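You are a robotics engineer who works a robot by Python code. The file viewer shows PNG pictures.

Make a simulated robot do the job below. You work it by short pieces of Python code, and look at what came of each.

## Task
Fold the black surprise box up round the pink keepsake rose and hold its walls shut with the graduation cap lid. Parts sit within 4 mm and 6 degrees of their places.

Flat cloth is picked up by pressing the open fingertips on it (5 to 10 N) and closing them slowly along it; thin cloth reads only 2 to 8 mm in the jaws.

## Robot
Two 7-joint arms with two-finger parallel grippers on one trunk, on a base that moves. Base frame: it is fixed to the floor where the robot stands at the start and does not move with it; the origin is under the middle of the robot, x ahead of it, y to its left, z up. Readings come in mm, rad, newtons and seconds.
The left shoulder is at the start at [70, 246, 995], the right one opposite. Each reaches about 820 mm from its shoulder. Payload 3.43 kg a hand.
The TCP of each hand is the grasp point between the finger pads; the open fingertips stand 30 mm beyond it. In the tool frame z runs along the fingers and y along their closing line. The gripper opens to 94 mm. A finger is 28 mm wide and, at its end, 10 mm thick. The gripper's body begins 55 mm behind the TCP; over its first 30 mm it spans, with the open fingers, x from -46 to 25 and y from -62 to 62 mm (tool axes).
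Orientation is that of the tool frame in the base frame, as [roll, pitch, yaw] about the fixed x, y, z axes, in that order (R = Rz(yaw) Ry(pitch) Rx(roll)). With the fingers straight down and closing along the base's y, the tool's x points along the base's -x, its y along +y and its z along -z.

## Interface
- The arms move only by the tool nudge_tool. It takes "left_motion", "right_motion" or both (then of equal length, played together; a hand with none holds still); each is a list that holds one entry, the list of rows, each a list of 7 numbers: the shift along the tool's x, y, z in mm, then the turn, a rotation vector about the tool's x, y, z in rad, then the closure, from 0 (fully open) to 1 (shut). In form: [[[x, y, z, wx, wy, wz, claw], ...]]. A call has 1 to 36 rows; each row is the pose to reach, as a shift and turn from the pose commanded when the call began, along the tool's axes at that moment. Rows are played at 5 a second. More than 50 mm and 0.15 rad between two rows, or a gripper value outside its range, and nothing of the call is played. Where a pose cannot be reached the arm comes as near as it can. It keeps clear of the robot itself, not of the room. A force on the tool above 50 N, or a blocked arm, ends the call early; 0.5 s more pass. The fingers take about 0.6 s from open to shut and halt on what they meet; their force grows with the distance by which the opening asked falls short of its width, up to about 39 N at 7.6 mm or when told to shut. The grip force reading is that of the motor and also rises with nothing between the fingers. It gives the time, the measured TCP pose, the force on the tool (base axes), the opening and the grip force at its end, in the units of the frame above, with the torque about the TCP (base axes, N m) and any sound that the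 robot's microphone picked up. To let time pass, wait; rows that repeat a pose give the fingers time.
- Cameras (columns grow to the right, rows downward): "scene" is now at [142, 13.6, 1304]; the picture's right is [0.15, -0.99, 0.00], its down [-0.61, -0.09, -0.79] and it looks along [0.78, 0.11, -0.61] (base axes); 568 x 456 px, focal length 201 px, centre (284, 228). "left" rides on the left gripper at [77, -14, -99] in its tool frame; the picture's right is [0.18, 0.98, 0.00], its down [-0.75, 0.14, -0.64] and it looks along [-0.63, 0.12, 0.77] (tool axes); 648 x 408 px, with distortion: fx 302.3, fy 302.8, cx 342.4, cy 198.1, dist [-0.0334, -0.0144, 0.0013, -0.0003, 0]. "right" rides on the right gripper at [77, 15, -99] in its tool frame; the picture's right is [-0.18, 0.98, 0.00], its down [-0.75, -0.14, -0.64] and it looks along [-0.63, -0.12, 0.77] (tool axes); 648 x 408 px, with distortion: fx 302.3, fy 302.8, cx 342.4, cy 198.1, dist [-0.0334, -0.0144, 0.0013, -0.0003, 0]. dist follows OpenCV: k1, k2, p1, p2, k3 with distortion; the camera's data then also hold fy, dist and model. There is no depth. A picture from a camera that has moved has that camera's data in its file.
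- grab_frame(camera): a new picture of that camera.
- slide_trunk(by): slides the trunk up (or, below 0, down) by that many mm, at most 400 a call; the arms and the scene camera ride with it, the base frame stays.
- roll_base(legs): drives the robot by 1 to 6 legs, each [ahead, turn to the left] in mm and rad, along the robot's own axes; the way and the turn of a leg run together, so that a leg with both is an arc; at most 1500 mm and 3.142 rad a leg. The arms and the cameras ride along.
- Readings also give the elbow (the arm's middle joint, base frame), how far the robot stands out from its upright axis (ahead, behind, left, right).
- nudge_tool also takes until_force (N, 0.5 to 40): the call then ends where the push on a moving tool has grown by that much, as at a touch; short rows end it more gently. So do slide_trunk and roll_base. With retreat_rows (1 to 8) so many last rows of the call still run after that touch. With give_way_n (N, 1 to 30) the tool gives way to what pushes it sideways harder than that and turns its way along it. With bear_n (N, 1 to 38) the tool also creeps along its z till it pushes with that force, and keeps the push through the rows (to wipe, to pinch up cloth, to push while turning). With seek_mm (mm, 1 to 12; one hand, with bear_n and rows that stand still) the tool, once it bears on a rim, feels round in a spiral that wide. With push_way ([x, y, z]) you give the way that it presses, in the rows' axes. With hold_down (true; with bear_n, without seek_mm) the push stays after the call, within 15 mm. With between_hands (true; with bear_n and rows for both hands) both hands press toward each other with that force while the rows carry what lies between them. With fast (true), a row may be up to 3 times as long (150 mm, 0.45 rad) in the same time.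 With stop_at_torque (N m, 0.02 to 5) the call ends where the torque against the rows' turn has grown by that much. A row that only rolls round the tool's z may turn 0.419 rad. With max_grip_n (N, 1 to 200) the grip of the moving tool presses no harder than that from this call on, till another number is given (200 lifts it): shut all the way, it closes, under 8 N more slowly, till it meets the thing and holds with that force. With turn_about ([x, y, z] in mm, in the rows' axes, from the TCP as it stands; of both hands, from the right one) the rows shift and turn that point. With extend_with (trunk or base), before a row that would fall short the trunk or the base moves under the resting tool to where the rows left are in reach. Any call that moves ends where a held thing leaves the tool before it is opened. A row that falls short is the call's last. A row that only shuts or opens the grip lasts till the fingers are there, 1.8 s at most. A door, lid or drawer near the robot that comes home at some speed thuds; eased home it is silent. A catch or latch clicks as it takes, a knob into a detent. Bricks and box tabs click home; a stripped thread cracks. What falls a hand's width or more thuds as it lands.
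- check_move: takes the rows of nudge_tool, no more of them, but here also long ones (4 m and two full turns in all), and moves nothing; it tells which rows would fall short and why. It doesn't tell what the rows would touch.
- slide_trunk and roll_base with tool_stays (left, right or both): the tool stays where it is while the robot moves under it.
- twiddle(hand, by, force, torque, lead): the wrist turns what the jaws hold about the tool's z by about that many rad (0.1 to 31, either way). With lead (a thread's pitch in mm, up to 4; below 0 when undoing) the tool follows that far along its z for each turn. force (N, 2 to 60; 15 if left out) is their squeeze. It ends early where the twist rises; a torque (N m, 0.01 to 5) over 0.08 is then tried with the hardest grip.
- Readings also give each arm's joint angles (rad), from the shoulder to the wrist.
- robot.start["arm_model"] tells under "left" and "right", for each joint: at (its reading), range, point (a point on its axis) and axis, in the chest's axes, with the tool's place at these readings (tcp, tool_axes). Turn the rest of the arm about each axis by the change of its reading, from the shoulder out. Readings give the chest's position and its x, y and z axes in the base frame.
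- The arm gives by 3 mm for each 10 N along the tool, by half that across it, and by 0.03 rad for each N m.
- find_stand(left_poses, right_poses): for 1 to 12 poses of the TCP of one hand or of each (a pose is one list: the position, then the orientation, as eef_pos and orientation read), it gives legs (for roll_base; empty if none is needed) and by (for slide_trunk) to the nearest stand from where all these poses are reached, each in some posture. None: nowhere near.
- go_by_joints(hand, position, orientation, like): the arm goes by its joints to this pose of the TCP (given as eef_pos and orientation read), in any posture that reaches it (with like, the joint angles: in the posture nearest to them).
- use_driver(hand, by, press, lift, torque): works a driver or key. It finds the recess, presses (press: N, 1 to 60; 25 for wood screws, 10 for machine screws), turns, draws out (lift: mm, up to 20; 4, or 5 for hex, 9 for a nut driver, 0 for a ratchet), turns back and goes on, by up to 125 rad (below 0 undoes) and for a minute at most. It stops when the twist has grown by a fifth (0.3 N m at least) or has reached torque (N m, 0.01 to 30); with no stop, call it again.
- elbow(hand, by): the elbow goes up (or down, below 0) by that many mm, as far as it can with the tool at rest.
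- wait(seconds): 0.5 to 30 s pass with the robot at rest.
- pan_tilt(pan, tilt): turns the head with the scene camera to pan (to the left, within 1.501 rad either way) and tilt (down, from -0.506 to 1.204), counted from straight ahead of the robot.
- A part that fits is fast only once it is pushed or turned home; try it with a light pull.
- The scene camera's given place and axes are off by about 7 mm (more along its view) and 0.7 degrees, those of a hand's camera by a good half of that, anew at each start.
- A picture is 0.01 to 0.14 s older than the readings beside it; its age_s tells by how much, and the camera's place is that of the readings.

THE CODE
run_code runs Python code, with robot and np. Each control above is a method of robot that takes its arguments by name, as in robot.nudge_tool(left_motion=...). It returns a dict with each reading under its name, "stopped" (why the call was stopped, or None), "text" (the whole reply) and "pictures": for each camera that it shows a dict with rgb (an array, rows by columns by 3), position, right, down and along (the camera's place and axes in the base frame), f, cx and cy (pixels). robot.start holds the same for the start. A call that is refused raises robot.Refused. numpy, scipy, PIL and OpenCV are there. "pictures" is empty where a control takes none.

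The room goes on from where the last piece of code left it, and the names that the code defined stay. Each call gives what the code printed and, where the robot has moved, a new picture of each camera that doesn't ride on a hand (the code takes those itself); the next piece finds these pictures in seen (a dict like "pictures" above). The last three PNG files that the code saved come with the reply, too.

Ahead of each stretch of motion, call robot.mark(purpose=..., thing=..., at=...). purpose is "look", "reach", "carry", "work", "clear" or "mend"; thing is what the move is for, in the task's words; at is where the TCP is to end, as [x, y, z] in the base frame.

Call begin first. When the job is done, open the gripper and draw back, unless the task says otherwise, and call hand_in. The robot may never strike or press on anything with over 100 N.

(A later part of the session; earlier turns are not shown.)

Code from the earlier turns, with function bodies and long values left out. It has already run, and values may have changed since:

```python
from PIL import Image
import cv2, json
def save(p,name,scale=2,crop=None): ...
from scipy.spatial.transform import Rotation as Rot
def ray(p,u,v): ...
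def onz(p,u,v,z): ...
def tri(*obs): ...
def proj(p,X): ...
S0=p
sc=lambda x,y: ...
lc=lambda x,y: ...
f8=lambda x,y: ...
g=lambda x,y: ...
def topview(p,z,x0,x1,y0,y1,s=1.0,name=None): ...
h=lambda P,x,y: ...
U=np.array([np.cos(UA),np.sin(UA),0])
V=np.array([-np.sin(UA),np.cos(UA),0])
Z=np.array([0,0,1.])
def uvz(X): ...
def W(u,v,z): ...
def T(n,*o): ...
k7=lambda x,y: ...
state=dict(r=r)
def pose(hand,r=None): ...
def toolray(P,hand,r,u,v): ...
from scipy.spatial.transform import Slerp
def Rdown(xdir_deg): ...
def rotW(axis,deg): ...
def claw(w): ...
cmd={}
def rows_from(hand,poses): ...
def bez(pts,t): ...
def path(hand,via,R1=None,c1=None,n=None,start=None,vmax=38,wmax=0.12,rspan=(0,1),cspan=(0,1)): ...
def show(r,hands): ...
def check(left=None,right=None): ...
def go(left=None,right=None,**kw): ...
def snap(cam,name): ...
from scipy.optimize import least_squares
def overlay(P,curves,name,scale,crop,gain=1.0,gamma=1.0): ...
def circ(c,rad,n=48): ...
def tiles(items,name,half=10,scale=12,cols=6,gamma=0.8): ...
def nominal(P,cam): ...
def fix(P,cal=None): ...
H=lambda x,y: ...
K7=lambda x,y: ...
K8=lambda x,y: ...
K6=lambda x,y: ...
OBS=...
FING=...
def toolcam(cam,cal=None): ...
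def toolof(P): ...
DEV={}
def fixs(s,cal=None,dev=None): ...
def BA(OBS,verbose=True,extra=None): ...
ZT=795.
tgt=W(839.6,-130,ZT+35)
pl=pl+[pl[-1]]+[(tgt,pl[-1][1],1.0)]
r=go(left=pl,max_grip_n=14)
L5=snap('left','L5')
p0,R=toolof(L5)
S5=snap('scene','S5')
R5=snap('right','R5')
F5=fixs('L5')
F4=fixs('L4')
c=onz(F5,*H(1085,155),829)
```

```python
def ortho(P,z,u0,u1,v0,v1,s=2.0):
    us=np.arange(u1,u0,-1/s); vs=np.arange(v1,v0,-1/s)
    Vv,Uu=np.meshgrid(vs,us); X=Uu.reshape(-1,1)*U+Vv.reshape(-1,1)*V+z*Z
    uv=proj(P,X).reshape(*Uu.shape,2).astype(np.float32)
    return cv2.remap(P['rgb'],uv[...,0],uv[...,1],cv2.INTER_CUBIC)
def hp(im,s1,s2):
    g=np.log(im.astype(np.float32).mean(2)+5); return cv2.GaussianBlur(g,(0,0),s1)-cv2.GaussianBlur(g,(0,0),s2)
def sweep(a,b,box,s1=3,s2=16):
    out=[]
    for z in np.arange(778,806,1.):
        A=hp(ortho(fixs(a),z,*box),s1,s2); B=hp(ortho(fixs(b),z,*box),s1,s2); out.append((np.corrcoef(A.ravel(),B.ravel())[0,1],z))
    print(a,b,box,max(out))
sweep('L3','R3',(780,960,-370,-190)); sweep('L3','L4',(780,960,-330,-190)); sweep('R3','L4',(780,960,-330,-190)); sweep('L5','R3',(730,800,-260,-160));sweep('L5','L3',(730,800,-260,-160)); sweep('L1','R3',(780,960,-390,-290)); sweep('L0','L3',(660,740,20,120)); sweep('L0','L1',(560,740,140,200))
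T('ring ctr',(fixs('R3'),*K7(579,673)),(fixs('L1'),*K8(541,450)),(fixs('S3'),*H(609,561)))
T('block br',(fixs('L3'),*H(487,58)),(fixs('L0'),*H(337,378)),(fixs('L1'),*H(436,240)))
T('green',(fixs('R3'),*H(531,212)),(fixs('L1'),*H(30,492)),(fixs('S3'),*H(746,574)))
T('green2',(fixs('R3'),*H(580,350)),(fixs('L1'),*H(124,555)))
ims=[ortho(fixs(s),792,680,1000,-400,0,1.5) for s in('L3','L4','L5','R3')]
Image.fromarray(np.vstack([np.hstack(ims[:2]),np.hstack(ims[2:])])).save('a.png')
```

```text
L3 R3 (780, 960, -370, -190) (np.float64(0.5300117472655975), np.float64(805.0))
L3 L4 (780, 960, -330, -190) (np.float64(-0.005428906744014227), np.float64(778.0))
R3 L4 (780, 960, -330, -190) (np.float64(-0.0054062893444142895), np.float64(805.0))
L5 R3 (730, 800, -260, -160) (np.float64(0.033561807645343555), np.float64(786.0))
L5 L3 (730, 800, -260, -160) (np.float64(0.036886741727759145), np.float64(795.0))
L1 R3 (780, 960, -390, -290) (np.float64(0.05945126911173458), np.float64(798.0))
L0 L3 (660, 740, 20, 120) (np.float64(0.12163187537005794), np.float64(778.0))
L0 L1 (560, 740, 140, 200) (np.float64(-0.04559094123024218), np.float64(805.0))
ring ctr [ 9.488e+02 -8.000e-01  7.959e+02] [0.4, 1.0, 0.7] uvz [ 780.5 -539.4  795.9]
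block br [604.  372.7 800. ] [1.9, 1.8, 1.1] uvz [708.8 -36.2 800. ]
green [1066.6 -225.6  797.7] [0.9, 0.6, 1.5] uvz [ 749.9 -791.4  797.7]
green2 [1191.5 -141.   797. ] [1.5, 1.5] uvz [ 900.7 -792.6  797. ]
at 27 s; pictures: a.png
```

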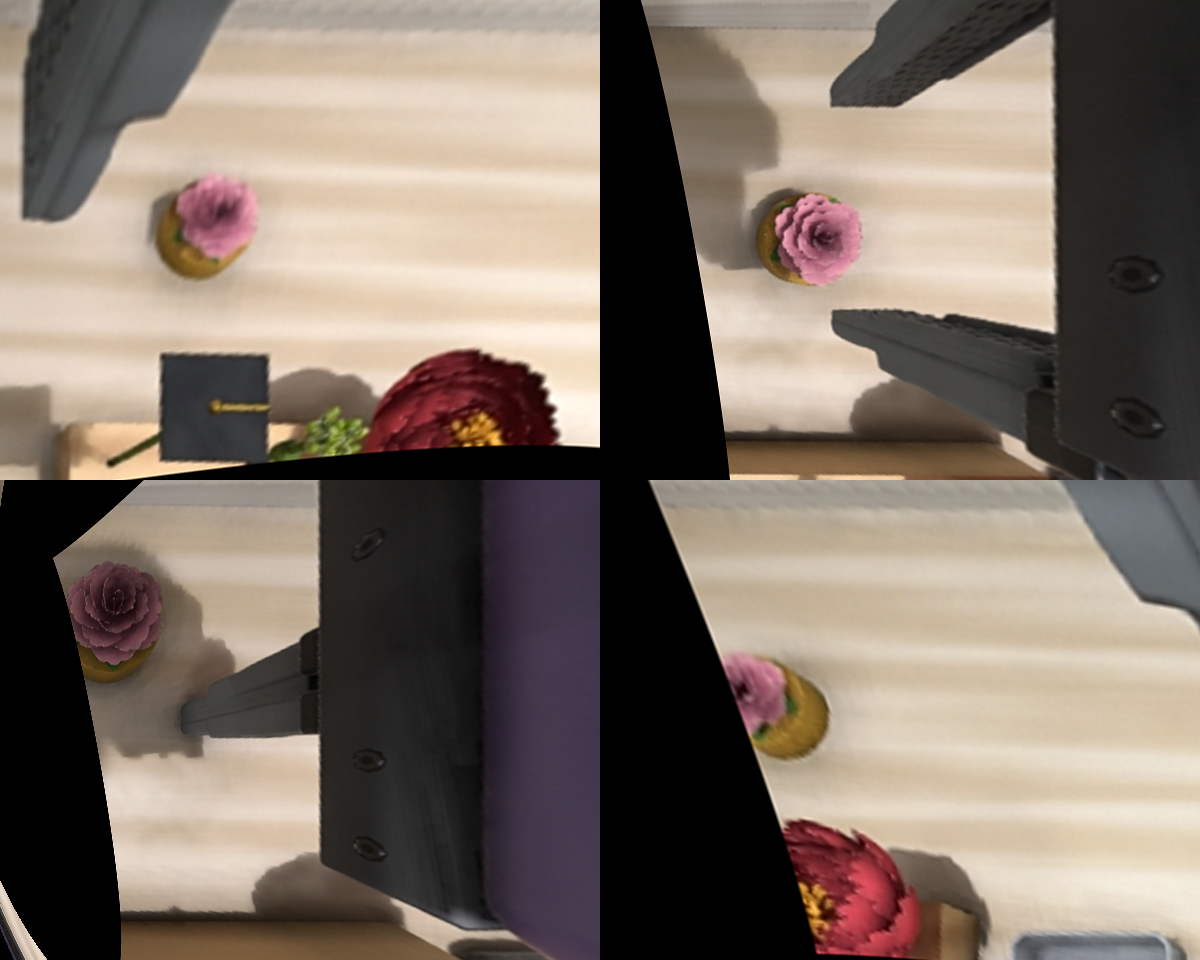

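```python
tgt=W(893.5,-69.5,885)
robot.mark(purpose="mend",thing="pink keepsake rose",at=list(tgt))
pl=path('left',[W(842,-128,895),W(870,-95,895),tgt],None,claw(86),vmax=25,cspan=(0.1,0.8))
print(len(pl),check(left=pl))
r=go(left=pl)
L6=snap('left','L6'); F6=fixs('L6'); print(uvz(toolof(L6)[0]))
c=W(893.5,-69.5,ZT+1)
overlay(F6,[circ(c,28),circ(c+16*Z,28)],'a.png',6,(260,40,430,190),gamma=0.8); save(L6,'b.png',2)
```

```text
7 every row is in reach
left uvz [896.1 -67.7 884.3] err [ 2.6  1.8 -0.7] rot err [-0.26  0.07  0.25] F [-0.  -0.7  0.8] w 86.0 gf 0.1 elb [ 604.4 -124.4 1239.7] q [1.84, 0.295, 0.045, 0.853, 0.171, -1.152, -1.436]
stopped None ["left joints allow a turn about the tool's z of: [1.745, -4.712]"] chest z 1192.7 t 28.6
[894.9 -68.1 884.9]
at 29 s; pictures: scene, a.png, b.png
```

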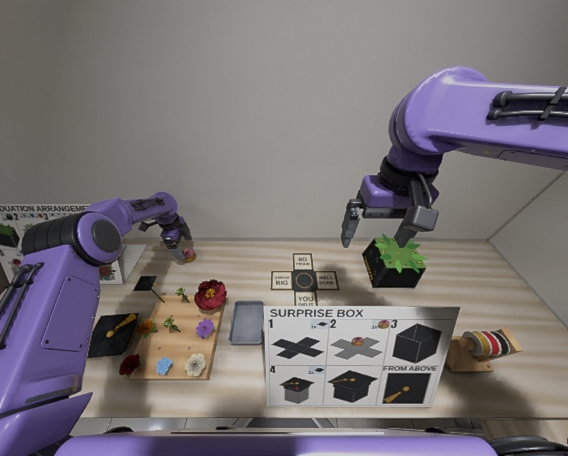

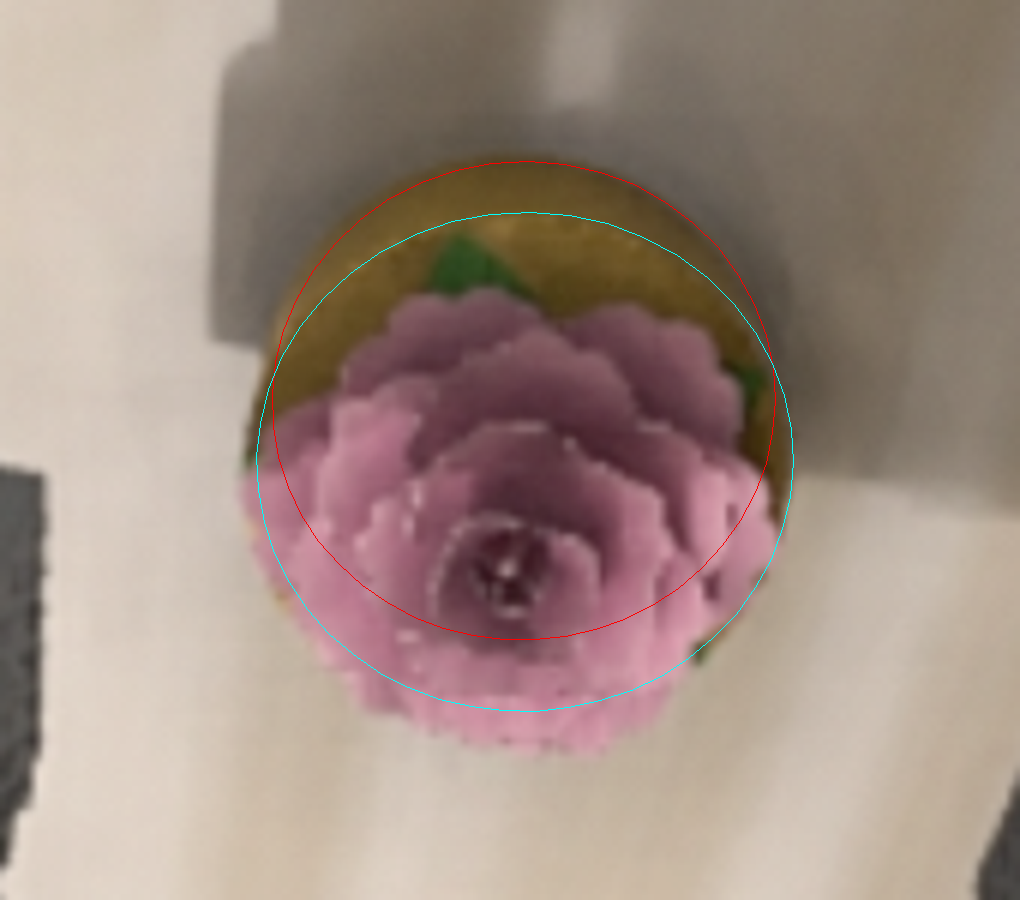

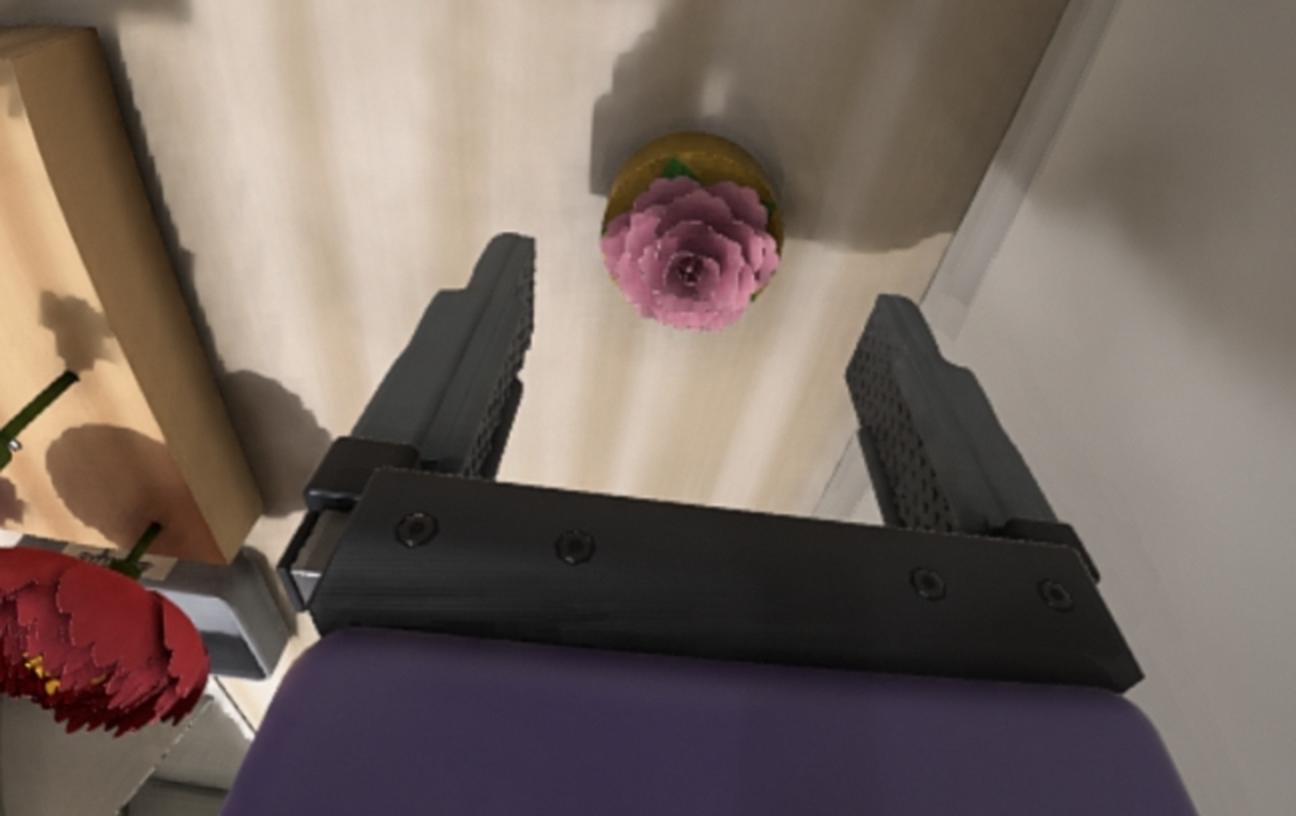

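```python
tgt=W(891.8,-70.3,ZT+42)
robot.mark(purpose="mend",thing="pink keepsake rose",at=list(W(893,-69.5,ZT+31)))
r=go(left=path('left',[tgt],None,claw(72),vmax=22))
L7=snap('left','L7'); print(uvz(toolof(L7)[0]))
p0,R,c0=cmd['left']
r=go(left=[(p0-Z*d,R,c0) for d in np.arange(2,22,2)],until_force=2.5)
L8=snap('left','L8'); print(uvz(toolof(L8)[0]))
c=W(893,-69.5,ZT+1)
overlay(fixs('L7'),[circ(c,28),circ(c+16*Z,28)],'a.png',4,(230,70,480,280),gamma=0.8)
overlay(fixs('L8'),[circ(c,28),circ(c+16*Z,28)],'b.png',4,(230,70,480,280),gamma=0.8)
```

```text
left uvz [892.1 -69.7 838. ] err [0.3 0.6 1. ] rot err [-0.32  0.17  0.19] F [-0.4  0.   0.8] w 71.9 gf 0.0 elb [ 609.5 -126.1 1200.6] q [1.698, 0.29, 0.072, 0.75, 0.175, -1.117, -1.457]
stopped None ["left joints allow a turn about the tool's z of: [1.745, -4.712]"] chest z 1192.7 t 29.6
[892.1 -69.3 836.3]
left uvz [892.7 -69.4 830.3] err [0. 0. 0.] rot err [0. 0. 0.] F [ 0.5 -1.1  0.1] w 71.8 gf 0.0 elb [ 610.8 -129.8 1190.3] q [1.672, 0.288, 0.077, 0.723, 0.176, -1.117, -1.459]
stopped stopped in row 6 (left hand): the force on the tool changed by as much as was asked; the commanded pose now lies on the row's line, as far along as the tool got ["left joints allow a turn about the tool's z of: [1.745, -4.712]", "stopped in row 6 (left hand): the force on the tool changed by as much as was asked; the commanded pose now lies on the row's line, as far along as the tool got"] chest z 1192.6 t 31.2
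[892.7 -69.3 827.9]
at 31 s; pictures: scene, a.png, b.png
```

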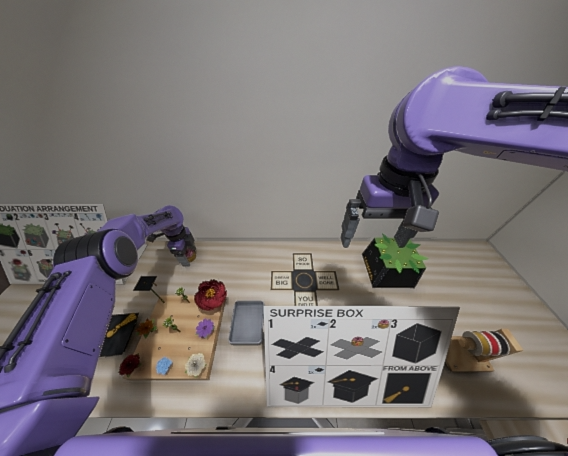

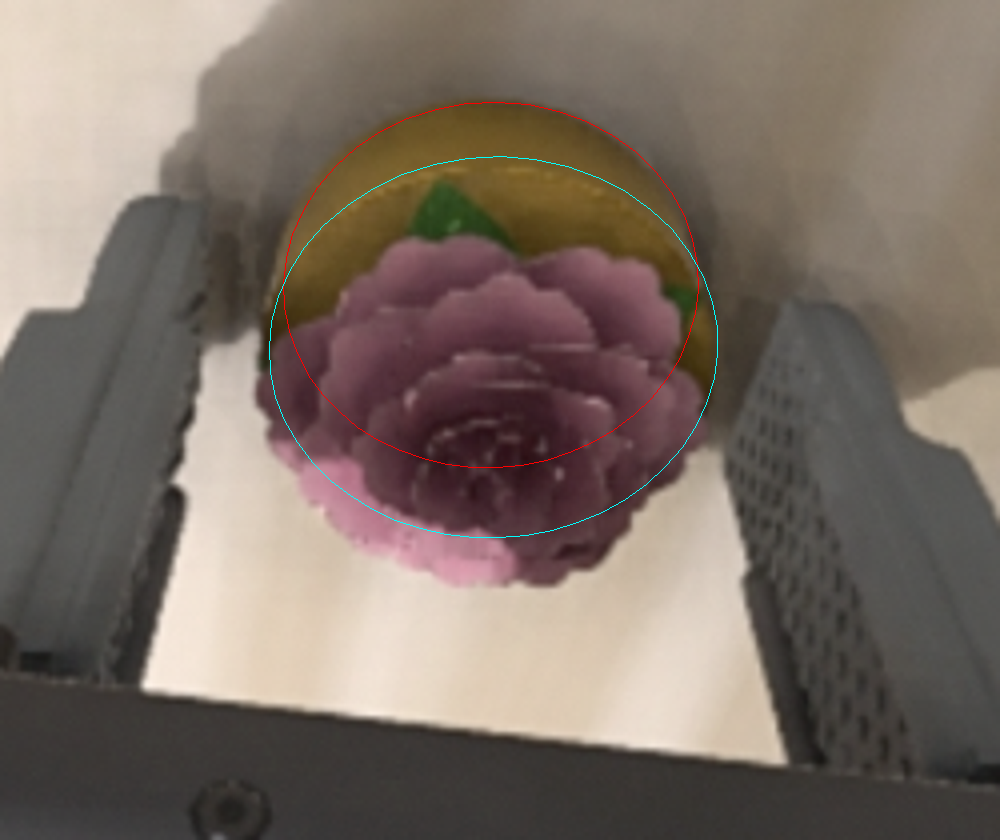

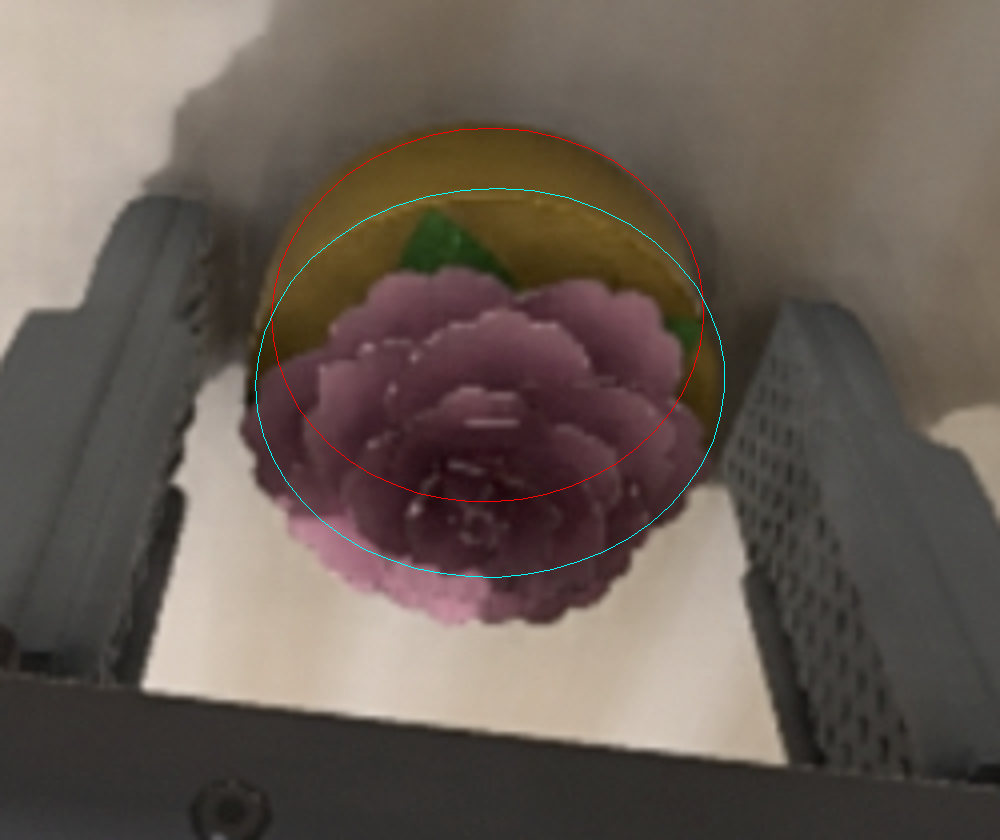

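```python
def resync(hand,start,ps,pm):
    pts=[start]+list(ps); best=None
    for a,b in zip(pts,pts[1:]):
        d=b[0]-a[0]; t=0 if d@d<1e-9 else float(np.clip((pm-a[0])@d/(d@d),0,1)); e=np.linalg.norm(a[0]+t*d-pm)
        if best is None or e<best[0]-1e-6: best=(e,a[0]+t*d,Slerp([0,1],Rot.from_matrix([a[1],b[1]]))(t).as_matrix(),a[2]+t*(b[2]-a[2]))
    cmd[hand]=list(best[1:])
def go(left=None,right=None,**kw):
    a={}; st={hd:tuple(cmd[hd]) for hd in cmd}
    if left and right:
        n=max(len(left),len(right)); left=left+[left[-1]]*(n-len(left)); right=right+[right[-1]]*(n-len(right))
    if left: a['left_motion']=[rows_from('left',left)]
    if right: a['right_motion']=[rows_from('right',right)]
    r=robot.nudge_tool(**a,**kw); state['r']=r; hands=[]
    for hd,ps in (('left',left),('right',right)):
        if ps:
            hands.append(hd)
            if r['stopped']:
                P=robot.grab_frame(camera=hd)['pictures'][hd]; P['cam']=hd
                resync(hd,st[hd],ps,(pose(hd,r)[0]+toolof(P)[0])/2)
            else: cmd[hd]=list(ps[-1])
    show(r,hands); return r
cmd['left']=[W(891.8,-70.3,829),Rdown(90),claw(72)]
p0,R,c0=cmd['left']; p1=p0+2*Z-0.5*U
r=go(left=[(p1,R,claw(w)) for w in (72,66,60,55,50,50)],max_grip_n=7)
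L9=snap('left','L9'); print(uvz(toolof(L9)[0]))
c=W(892.3,-69.5,ZT+2)
overlay(fixs('L9'),[circ(c,28),circ(c+16*Z,28)],'a.png',4,(230,70,480,280),gamma=0.8)
```

```text
left uvz [892.8 -69.9 832.3] err [1.5 0.4 1.3] rot err [-0.2   0.18  0.19] F [ 0.2 -0.6  0.1] w 55.1 gf 5.6 elb [ 609.1 -127.6 1195.4] q [1.684, 0.288, 0.075, 0.738, 0.173, -1.114, -1.457]
stopped None ["left joints allow a turn about the tool's z of: [1.745, -4.712]"] chest z 1192.7 t 33.2
[892.  -69.7 831.5]
at 33 s; pictures: scene, a.png
```

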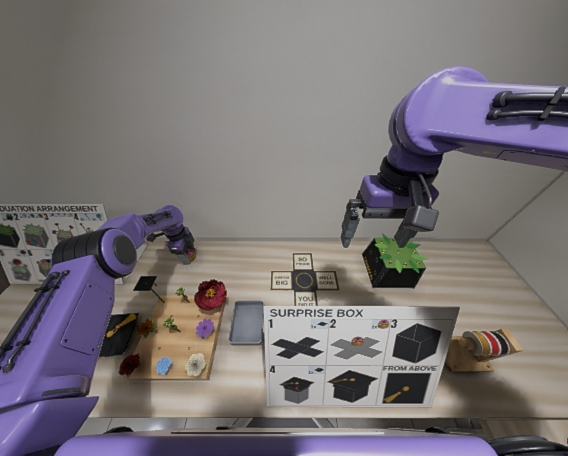

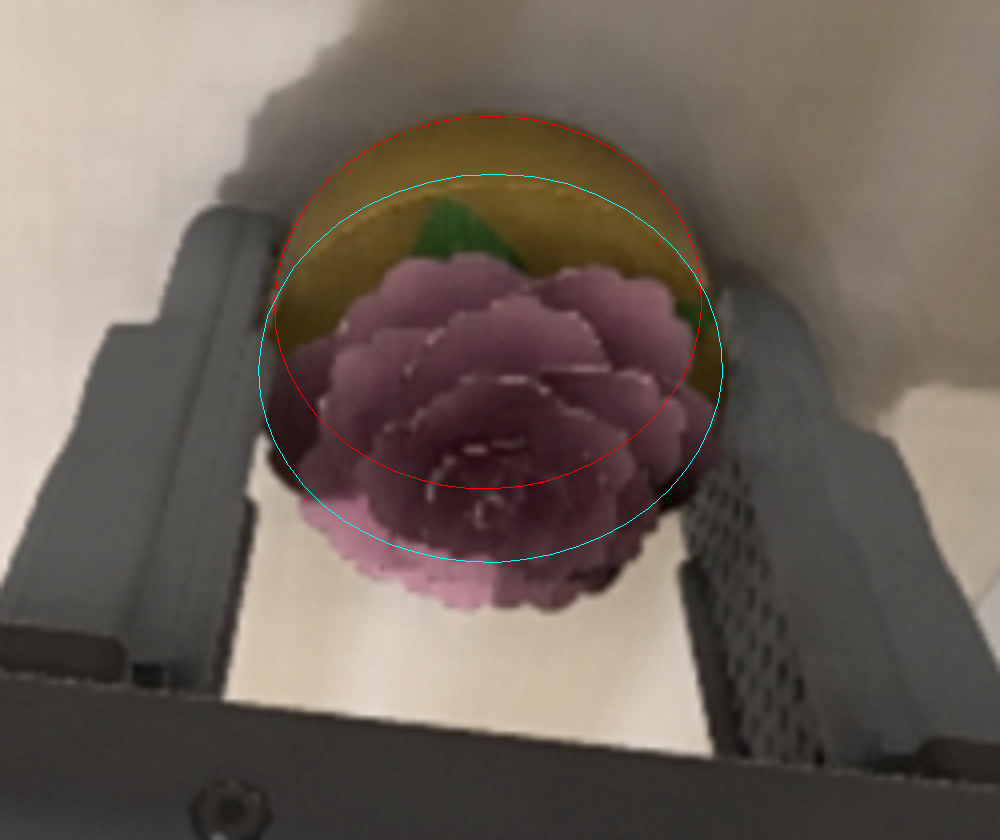

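```python
tgt=W(780.5,-539.4,880)
robot.mark(purpose="carry",thing="pink keepsake rose",at=list(W(780.5,-539.4,833)))
pl=path('left',[W(888,-72,960),W(850,-250,930),W(795,-520,950),tgt],vmax=36)
print(len(pl),check(left=pl))
r=go(left=pl)
L10=snap('left','L10'); print(uvz(toolof(L10)[0])); R10=snap('right','R10')
c=W(780.5,-539.4,799)
overlay(fixs('L10'),[circ(c,32)],'a.png',2,(0,0,648,408),gamma=0.8); overlay(fixs('R10'),[circ(c,32)],'b.png',2,(0,0,648,408),gamma=0.8)
```

```text
20 every row is in reach
left uvz [ 781.6 -539.9  881.7] err [ 1.1 -0.5  1.7] rot err [-0.02  0.03  0.25] F [-0.5 -0.  -0.4] w 55.1 gf 5.2 elb [ 598.9 -315.1 1242.8] q [1.827, -0.312, 0.681, 1.018, -0.405, -1.154, -0.305]
stopped None ["left joints allow a turn about the tool's z of: [2.967, -0.873]"] chest z 1193.1 t 37.8
[ 781.  -540.8  880.2]
at 38 s; pictures: scene, a.png, b.png
```

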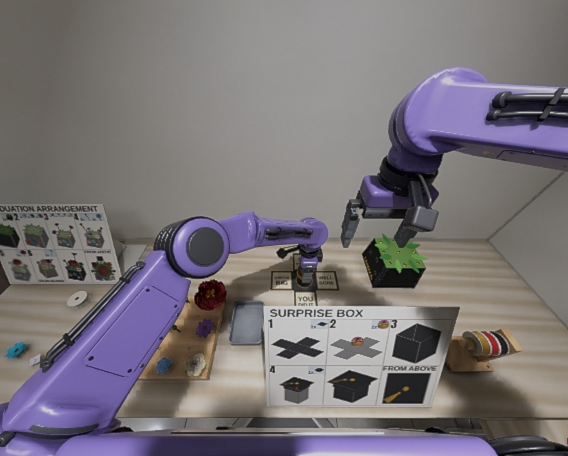

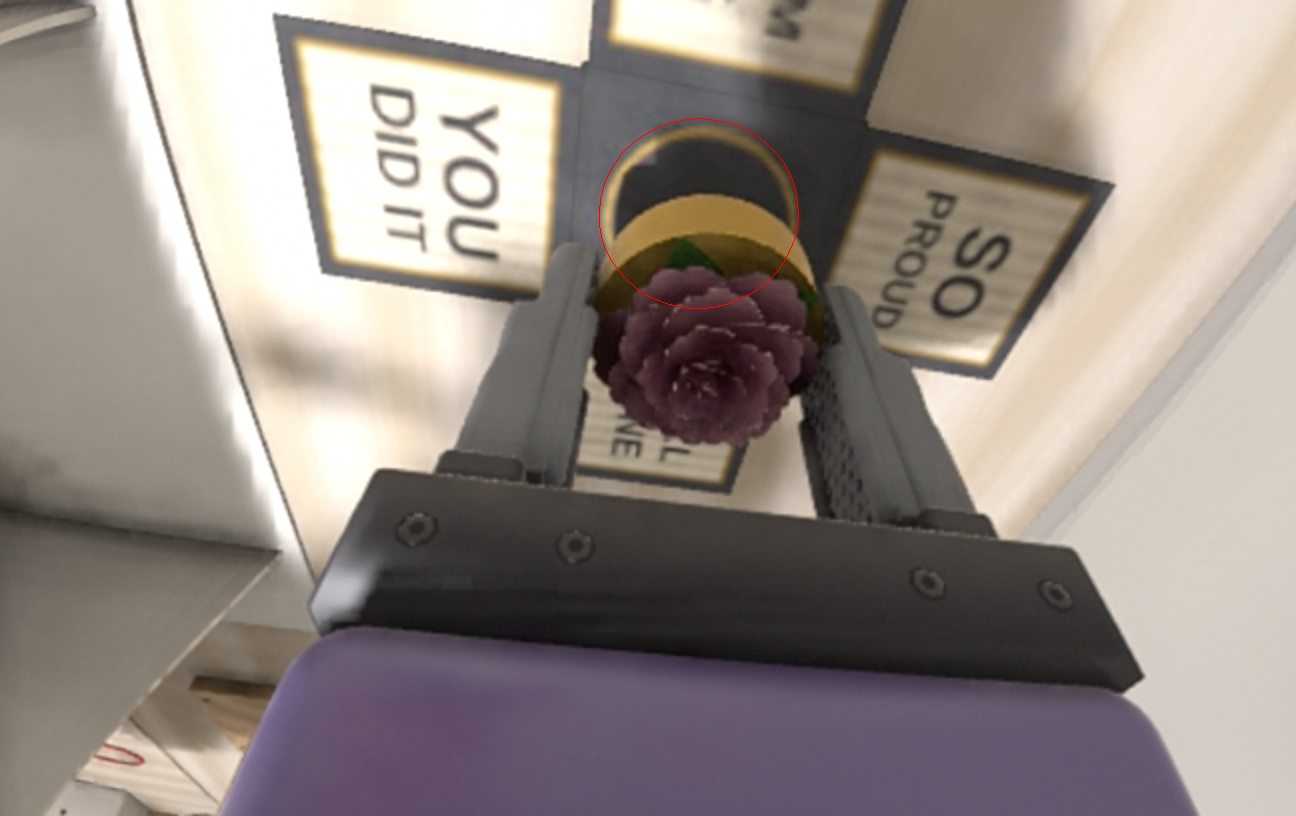

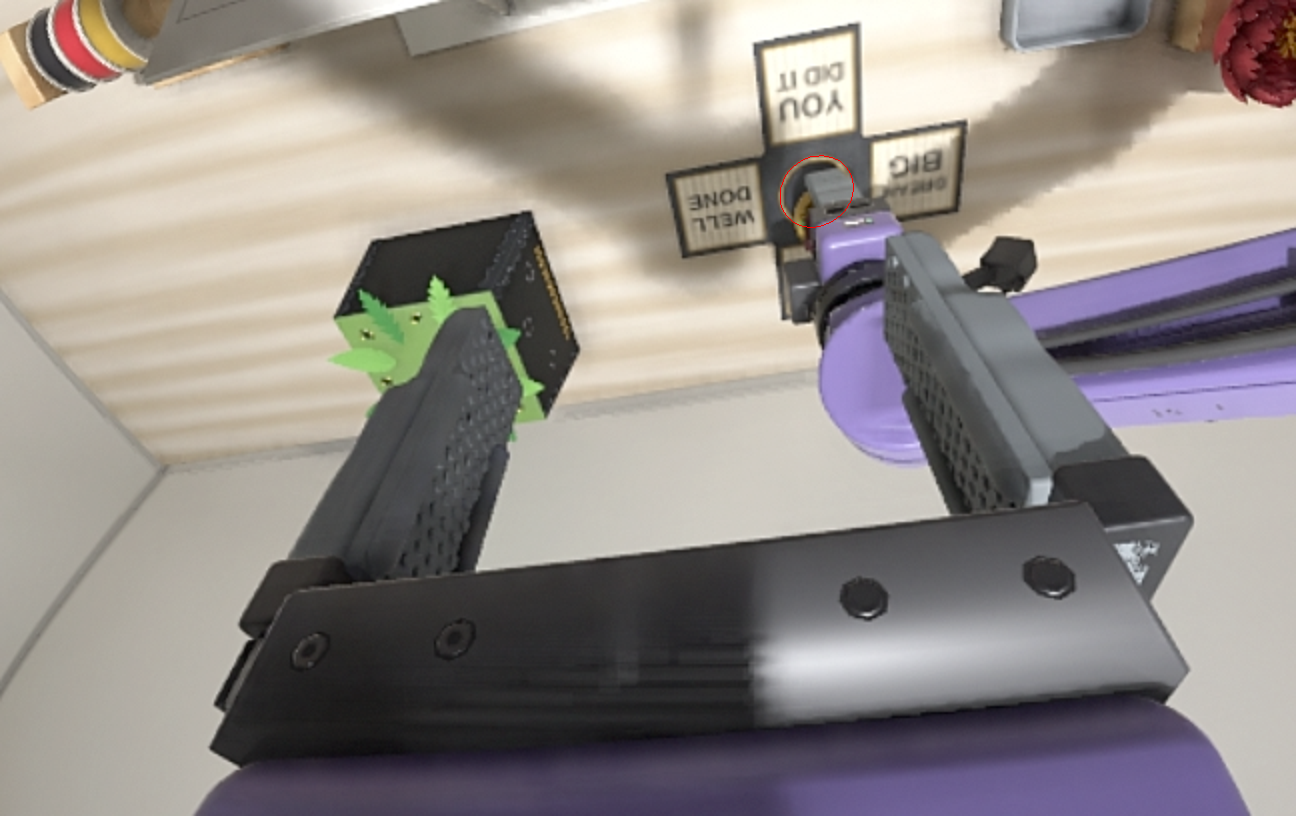

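```python
OBS['Nl']['L10']=H(274,14); OBS['Nr']['L10']=H(322,271); OBS['Fl']['L10']=H(1115,184); OBS['Fr']['L10']=H(990,380); OBS['Rf']['L10']=H(730,493)
tiles([(k,L10,*OBS[k]['L10']) for k in ('Nl','Nr','Fl','Fr','Rf')]+[('c1',L10,*H(586,65)),('c2',L10,*H(867,122))],'a.png',9,15,4)
overlay(fixs('L10'),[],'b.png',6,(270,10,460,180),gamma=0.7)
```

```text
at 38 s; pictures: a.png, b.png
```

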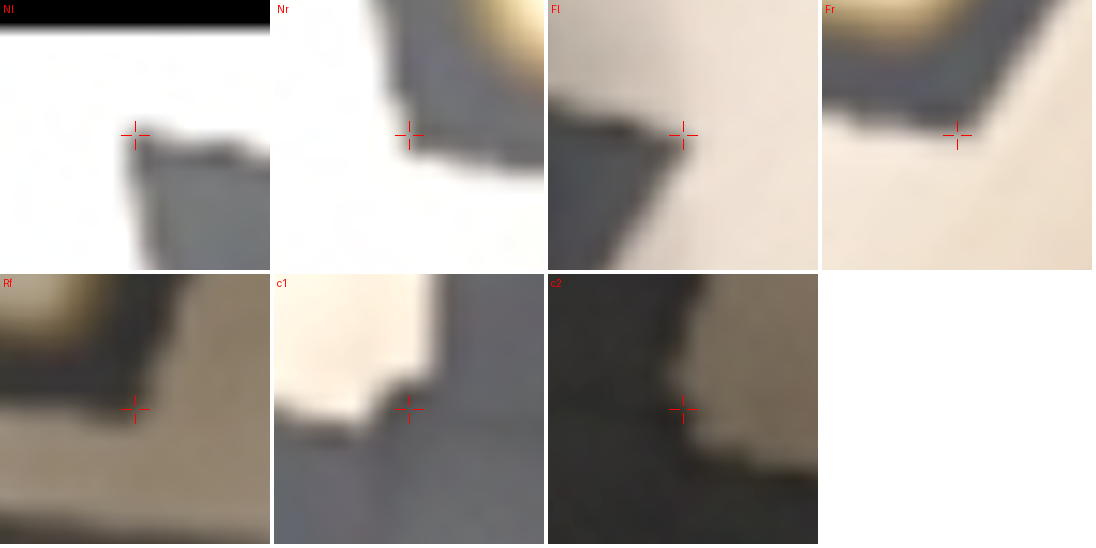

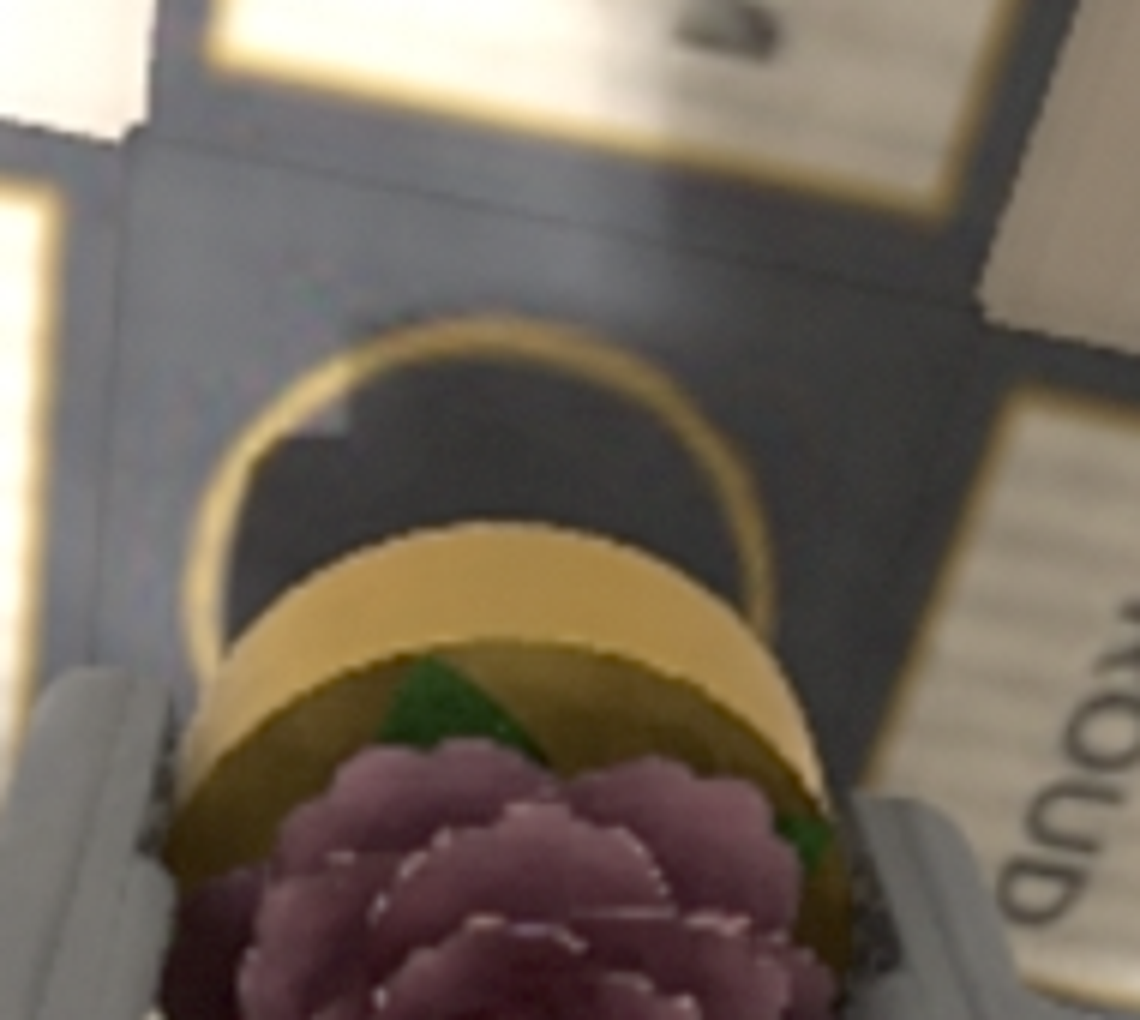

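```python
OBS['Nl']['L10']=np.add(H(274,14),(-.3,-.3)); OBS['Nr']['L10']=np.add(H(322,271),(-.3,1.)); OBS['Fl']['L10']=np.add(H(1115,184),(.8,.3)); OBS['Fr']['L10']=np.add(H(990,380),(.8,.5)); OBS['Rf']['L10']=np.add(H(730,493),(.3,1.))
OBS['capB'].pop('S3')
OBS['hole']['L6']=H(13,446); OBS['stem']['L6']=H(76,374)
OBS['stem2']={'L4':H(262,404),'L5':H(144,567),'L6':H(160,523)}
FING+= [('L6',86,+1,-1,*H(535,238),.7),('L6',86,+1,+1,*H(878,294),.7),('L5',0,+1,+1,*H(701,263),.7)]
bk=['Nr','Nl','Ln','Lf','Fl','Fr','Rf','Rn']
PT=BA(OBS,extra=lambda X:np.array([(X[k][2]-np.mean([X[j][2] for j in bk]))/0.3 for k in bk]))
B=np.array([uvz(PT[k]) for k in bk]); print(B.mean(0))
```

```text
scene [ 5.9 -2.1  2.9] [-0.48  0.13 -0.08]
left [-3.  -0.8 -7.1] [-0.1  -0.54  0.42]
right [-1.4 -2.9  2.6] [0.34 0.18 0.11]
[ 13.   24.7 -63.3  20.8  37.9] {'L0': [0.2, -0.3, 0.6], 'L1': [-0.1, 0.7, 0.3], 'L10': [-0.4, 0.6, -0.1], 'L3': [-0.2, -0.5, 0.0], 'L4': [0.3, 0.5, -0.0], 'L5': [-0.1, 0.1, -0.2], 'L6': [-0.1, -0.2, -0.2], 'R3': [0.2, -0.4, -0.1], 'S1': [0.1, -0.2, -0.1], 'S2': [0.3, 0.1, -0.0], 'S3': [-0.2, -0.2, 0.0]}
rms px 0.41465936231526423
[(('stem', 'L1'), [1.1, -1.0]), (('Fr', 'S2'), [1.1, -0.7]), (('fing', 'L5', 1, 1), [3.9, 1.2])]
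Nr [ 654.7 -579.7  797.6]
Nl [ 655.6 -499.   797.6]
Ln [ 742.  -412.8  797.6]
Lf [ 822.7 -413.4  797.5]
Fl [ 908.2 -501.2  797.7]
Fr [ 907.3 -582.   797.6]
Rf [ 820.8 -667.3  797.6]
Rn [ 740.  -666.1  797.6]
capA [654.    9.9 822.5]
capB [535.6   2.3 824.3]
capC [646.  128.9 822. ]
capD [528.7 120.7 823.6]
btn [590.3  65.3 826.6]
spool [706.9 252.5 818.3]
brd [770.5 138.3 797.5]
mini1 [707.3 -38.5 964.6]
mini2 [709.4 -89.3 958.1]
rose [ 839.7 -130.8  829.3]
hole [ 638.2 -190.3  830.7]
hole2 [ 638.7 -103.8  830.5]
stem [ 683.7 -147.5  828.3]
stem2 [ 680.  -235.7  825.9]
[ 781.4125 -540.1875  797.6   ]
at 38 s; pictures: none, as the robot has not moved
```

```python
F10=fixs('L10'); zb=B[:,2].mean()
Q=lambda x,y:(270+x/6-.5,10+y/6-.5)
ringpx=[(202,600),(222,500),(270,428),(340,378),(420,344),(500,335),(590,352),(670,398),(725,465),(757,560),(762,620)]
def fitc(P2,r=None):
    P2=np.array(P2); f=lambda x:np.linalg.norm(P2-x[:2],axis=1)-(x[2] if r is None else r)
    s=least_squares(f,np.r_[P2.mean(0),30] if r is None else P2.mean(0)+[0,-10]); return s.x.round(2),np.abs(s.fun).max().round(2)
print('ring',fitc([uvz(onz(F10,*Q(*q),zb))[:2] for q in ringpx]))
p0,R=toolof(L10); p0=p0+DEV['L10'][:3]; print('tool',uvz(p0))
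bot=[(215,675),(262,617),(330,566),(420,530),(510,520),(600,535),(690,582),(760,655),(800,740)]
top=[(175,840),(230,768),(300,707),(390,662),(500,640),(600,648),(700,688),(780,757),(828,830)]
for nm,pts,zs in (('bot',bot,(-31,-33,-35)),('top',top,(-10,-13,-16))):
    for dz in zs: print(nm,dz,fitc([uvz(onz(F10,*Q(*q),p0[2]+dz))[:2] for q in pts]),fitc([uvz(onz(F10,*Q(*q),p0[2]+dz))[:2] for q in pts],28))
for nm,q in dict(c_nl=(128,131),c_fl=(983,315)).items(): print(nm,uvz(onz(F10,*Q(*q),zb)))
```

```text
ring (array([ 781.59, -540.8 ,   30.38]), np.float64(0.4))
tool [ 781. -540.  880.]
bot -31 (array([ 780.64, -535.52,   26.28]), np.float64(0.19)) (array([ 780.81, -537.63]), np.float64(0.69))
bot -33 (array([ 780.9 , -536.7 ,   26.68]), np.float64(0.15)) (array([ 781.03, -538.32]), np.float64(0.53))
bot -35 (array([ 781.18, -537.8 ,   27.03]), np.float64(0.21)) (array([ 781.28, -538.99]), np.float64(0.38))
top -10 (array([ 780.97, -535.03,   25.77]), np.float64(0.41)) (array([ 781.52, -537.7 ]), np.float64(1.03))
top -13 (array([ 781.47, -537.11,   26.5 ]), np.float64(0.39)) (array([ 781.84, -538.91]), np.float64(0.7))
top -16 (array([ 781.96, -539.16,   27.21]), np.float64(0.41)) (array([ 782.15, -540.11]), np.float64(0.49))
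c_nl [ 740.  -498.8  797.6]
c_fl [ 823.7 -500.   797.6]
at 38 s; pictures: none, as the robot has not moved
```

```python
FING.pop()
p1=W(780.9,-541.4,838)
pl=path('left',[W(780.9,-541.4,860),p1],vmax=18)
r=go(left=pl)
L11=snap('left','L11'); print(uvz(toolof(L11)[0]))
p0,R,c0=cmd['left']
r=go(left=[(p0-Z*d,R,c0) for d in np.arange(1.5,10,1.5)],until_force=2.0)
L12=snap('left','L12'); print(uvz(toolof(L12)[0]),uvz(cmd['left'][0]))
C=W(781.5,-540.5,797.6)
overlay(fixs('L12'),[circ(C,30.4),circ(C,28)],'a.png',5,(240,50,470,240),gamma=0.8)
```

```text
left uvz [ 781.5 -540.7  839.3] err [0.6 0.7 1.3] rot err [-0.08  0.12  0.25] F [ 0.2  0.2 -0.4] w 55.1 gf 5.4 elb [ 604.3 -315.4 1201.5] q [1.682, -0.314, 0.705, 0.923, -0.525, -1.148, -0.29]
stopped None ["left joints allow a turn about the tool's z of: [2.967, -1.047]"] chest z 1194.7 t 39.0
[ 781.  -541.5  839.8]
left uvz [ 784.1 -541.9  834.2] err [ 3.2 -0.5  0.4] rot err [-0.11 -0.04  0.25] F [-0.7 -0.3  1.4] w 55.1 gf 6.0 elb [ 599.9 -315.4 1196.4] q [1.655, -0.323, 0.7, 0.894, -0.531, -1.147, -0.298]
stopped stopped in row 6 (left hand): the force on the tool changed by as much as was asked; the commanded pose now lies on the row's line, as far along as the tool got ["left joints allow a turn about the tool's z of: [2.967, -3.316]", "stopped in row 6 (left hand): the force on the tool changed by as much as was asked; the commanded pose now lies on the row's line, as far along as the tool got"] chest z 1192.8 t 40.7
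[ 781.8 -542.2  833.4] [ 780.9 -541.4  833.8]
at 41 s; pictures: scene, a.png
```

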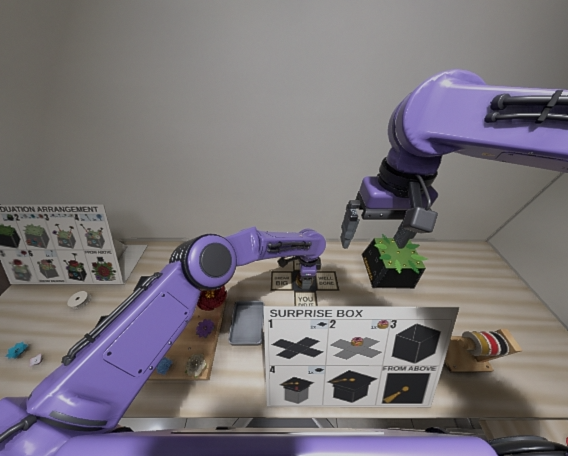

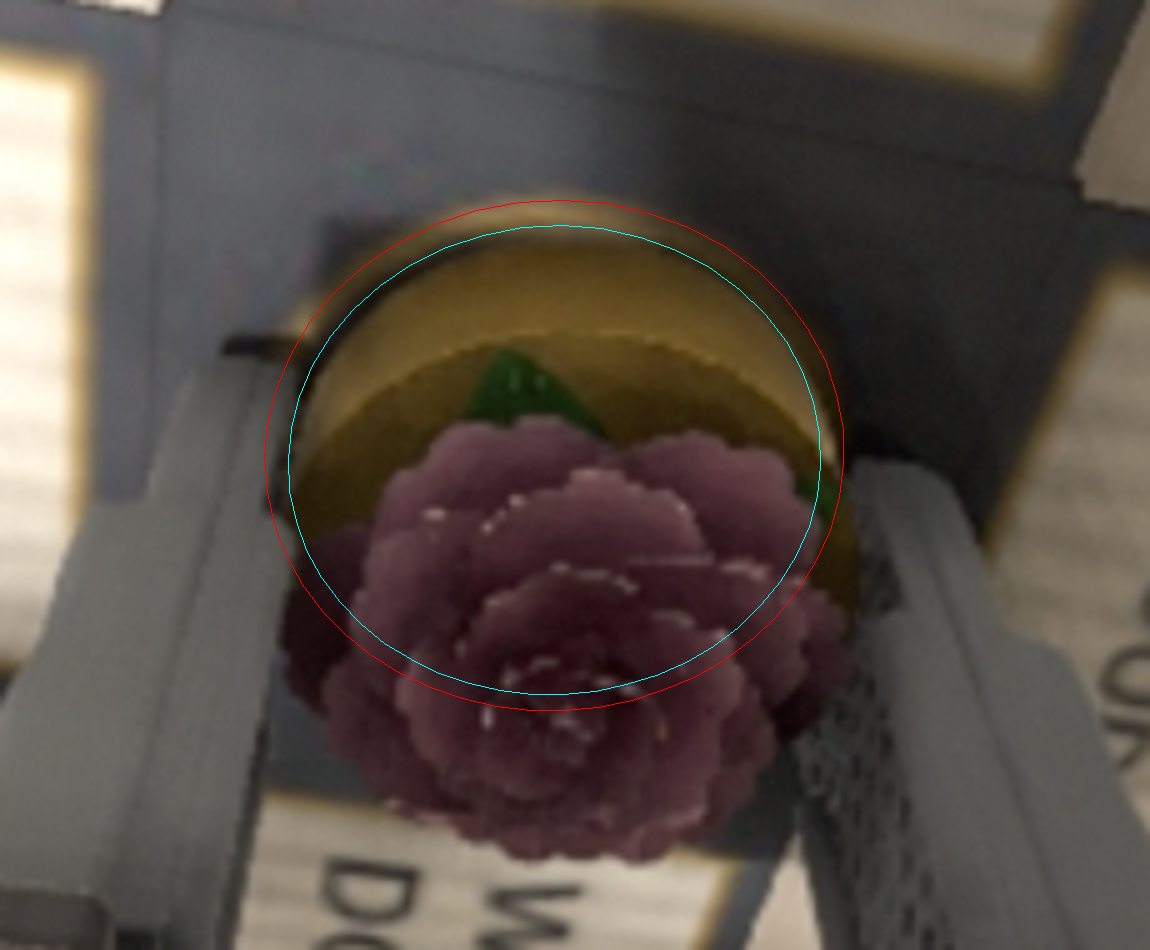

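```python
ZT=797.5
BOX=dict(c=W(781.4,-540.3,ZT),yaw=-0.47)
def bdir(deg): a=np.deg2rad(deg+BOX['yaw']); return np.cos(a)*U+np.sin(a)*V
SIDE=dict(F=0,L=90,N=180,R=270)
p0,R,c0=cmd['left']
robot.mark(purpose="clear",thing="pink keepsake rose",at=list(p0+50*Z))
pl=[(p0,R,claw(62)),(p0,R,claw(72))]
pl+=path('left',[p0+48*Z],None,claw(76),start=pl[-1],n=3)
r=go(left=pl)
L13=snap('left','L13')
tgt=BOX['c']+124.8*bdir(90)+(30+9)*Z-0.6*U
robot.mark(purpose="reach",thing="left wall of the black surprise box",at=list(tgt))
p0,R,c0=cmd['left']
pl=path('left',[p0+60*V+15*Z,tgt+45*Z,tgt],Rdown(90+BOX['yaw']-0.2),claw(94),vmax=28)
r=go(left=pl)
L14=snap('left','L14'); R14=snap('right','R14'); print(uvz(toolof(L14)[0]))
def boxlines(ang=None,hw=40,hg=41.5,L=85.3):
    ang=ang or {}; out=[]
    for s,dg in SIDE.items():
        d=bdir(dg); t=bdir(dg+90); a=np.deg2rad(ang.get(s,0)); e=np.cos(a)*d+np.sin(a)*Z; h0=BOX['c']+hg*d
        out.append(np.array([h0+hw*t,h0+hw*t+L*e,h0-hw*t+L*e,h0-hw*t,h0+hw*t]))
    return out
overlay(fixs('L13'),[circ(BOX['c'],30.4),circ(BOX['c'],28)],'a.png',5,(250,30,460,210),gamma=0.8)
overlay(fixs('L14'),boxlines(),'b.png',3,(150,0,550,300),gamma=0.8)
overlay(fixs('R14'),boxlines(),'c.png',5,(320,0,560,200),gamma=0.8)
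```

```text
left uvz [ 782.8 -540.   881.8] err [1.9 1.4 0. ] rot err [-0.02  0.03  0.25] F [ 0.4 -0.5  0. ] w 76.4 gf 0.1 elb [ 601.6 -302.4 1225.7] q [1.77, -0.258, 0.796, 1.009, -0.546, -1.216, -0.232]
stopped None ["left joints allow a turn about the tool's z of: [2.967, -1.396]"] chest z 1192.2 t 42.7
left uvz [ 783.3 -414.3  836.5] err [1.5 1.2 0. ] rot err [-0.4   0.18  0.29] F [-0.9 -0.8  0.1] w 92.4 gf 0.0 elb [ 618.3 -218.2 1238.7] q [1.808, 0.038, 0.679, 1.34, -0.731, -0.965, -0.356]
stopped None ["left joints allow a turn about the tool's z of: [2.967, -2.967]"] chest z 1194.6 t 44.7
[ 781.1 -414.3  834.6]
at 45 s; pictures: scene, a.png, b.png, c.png
```

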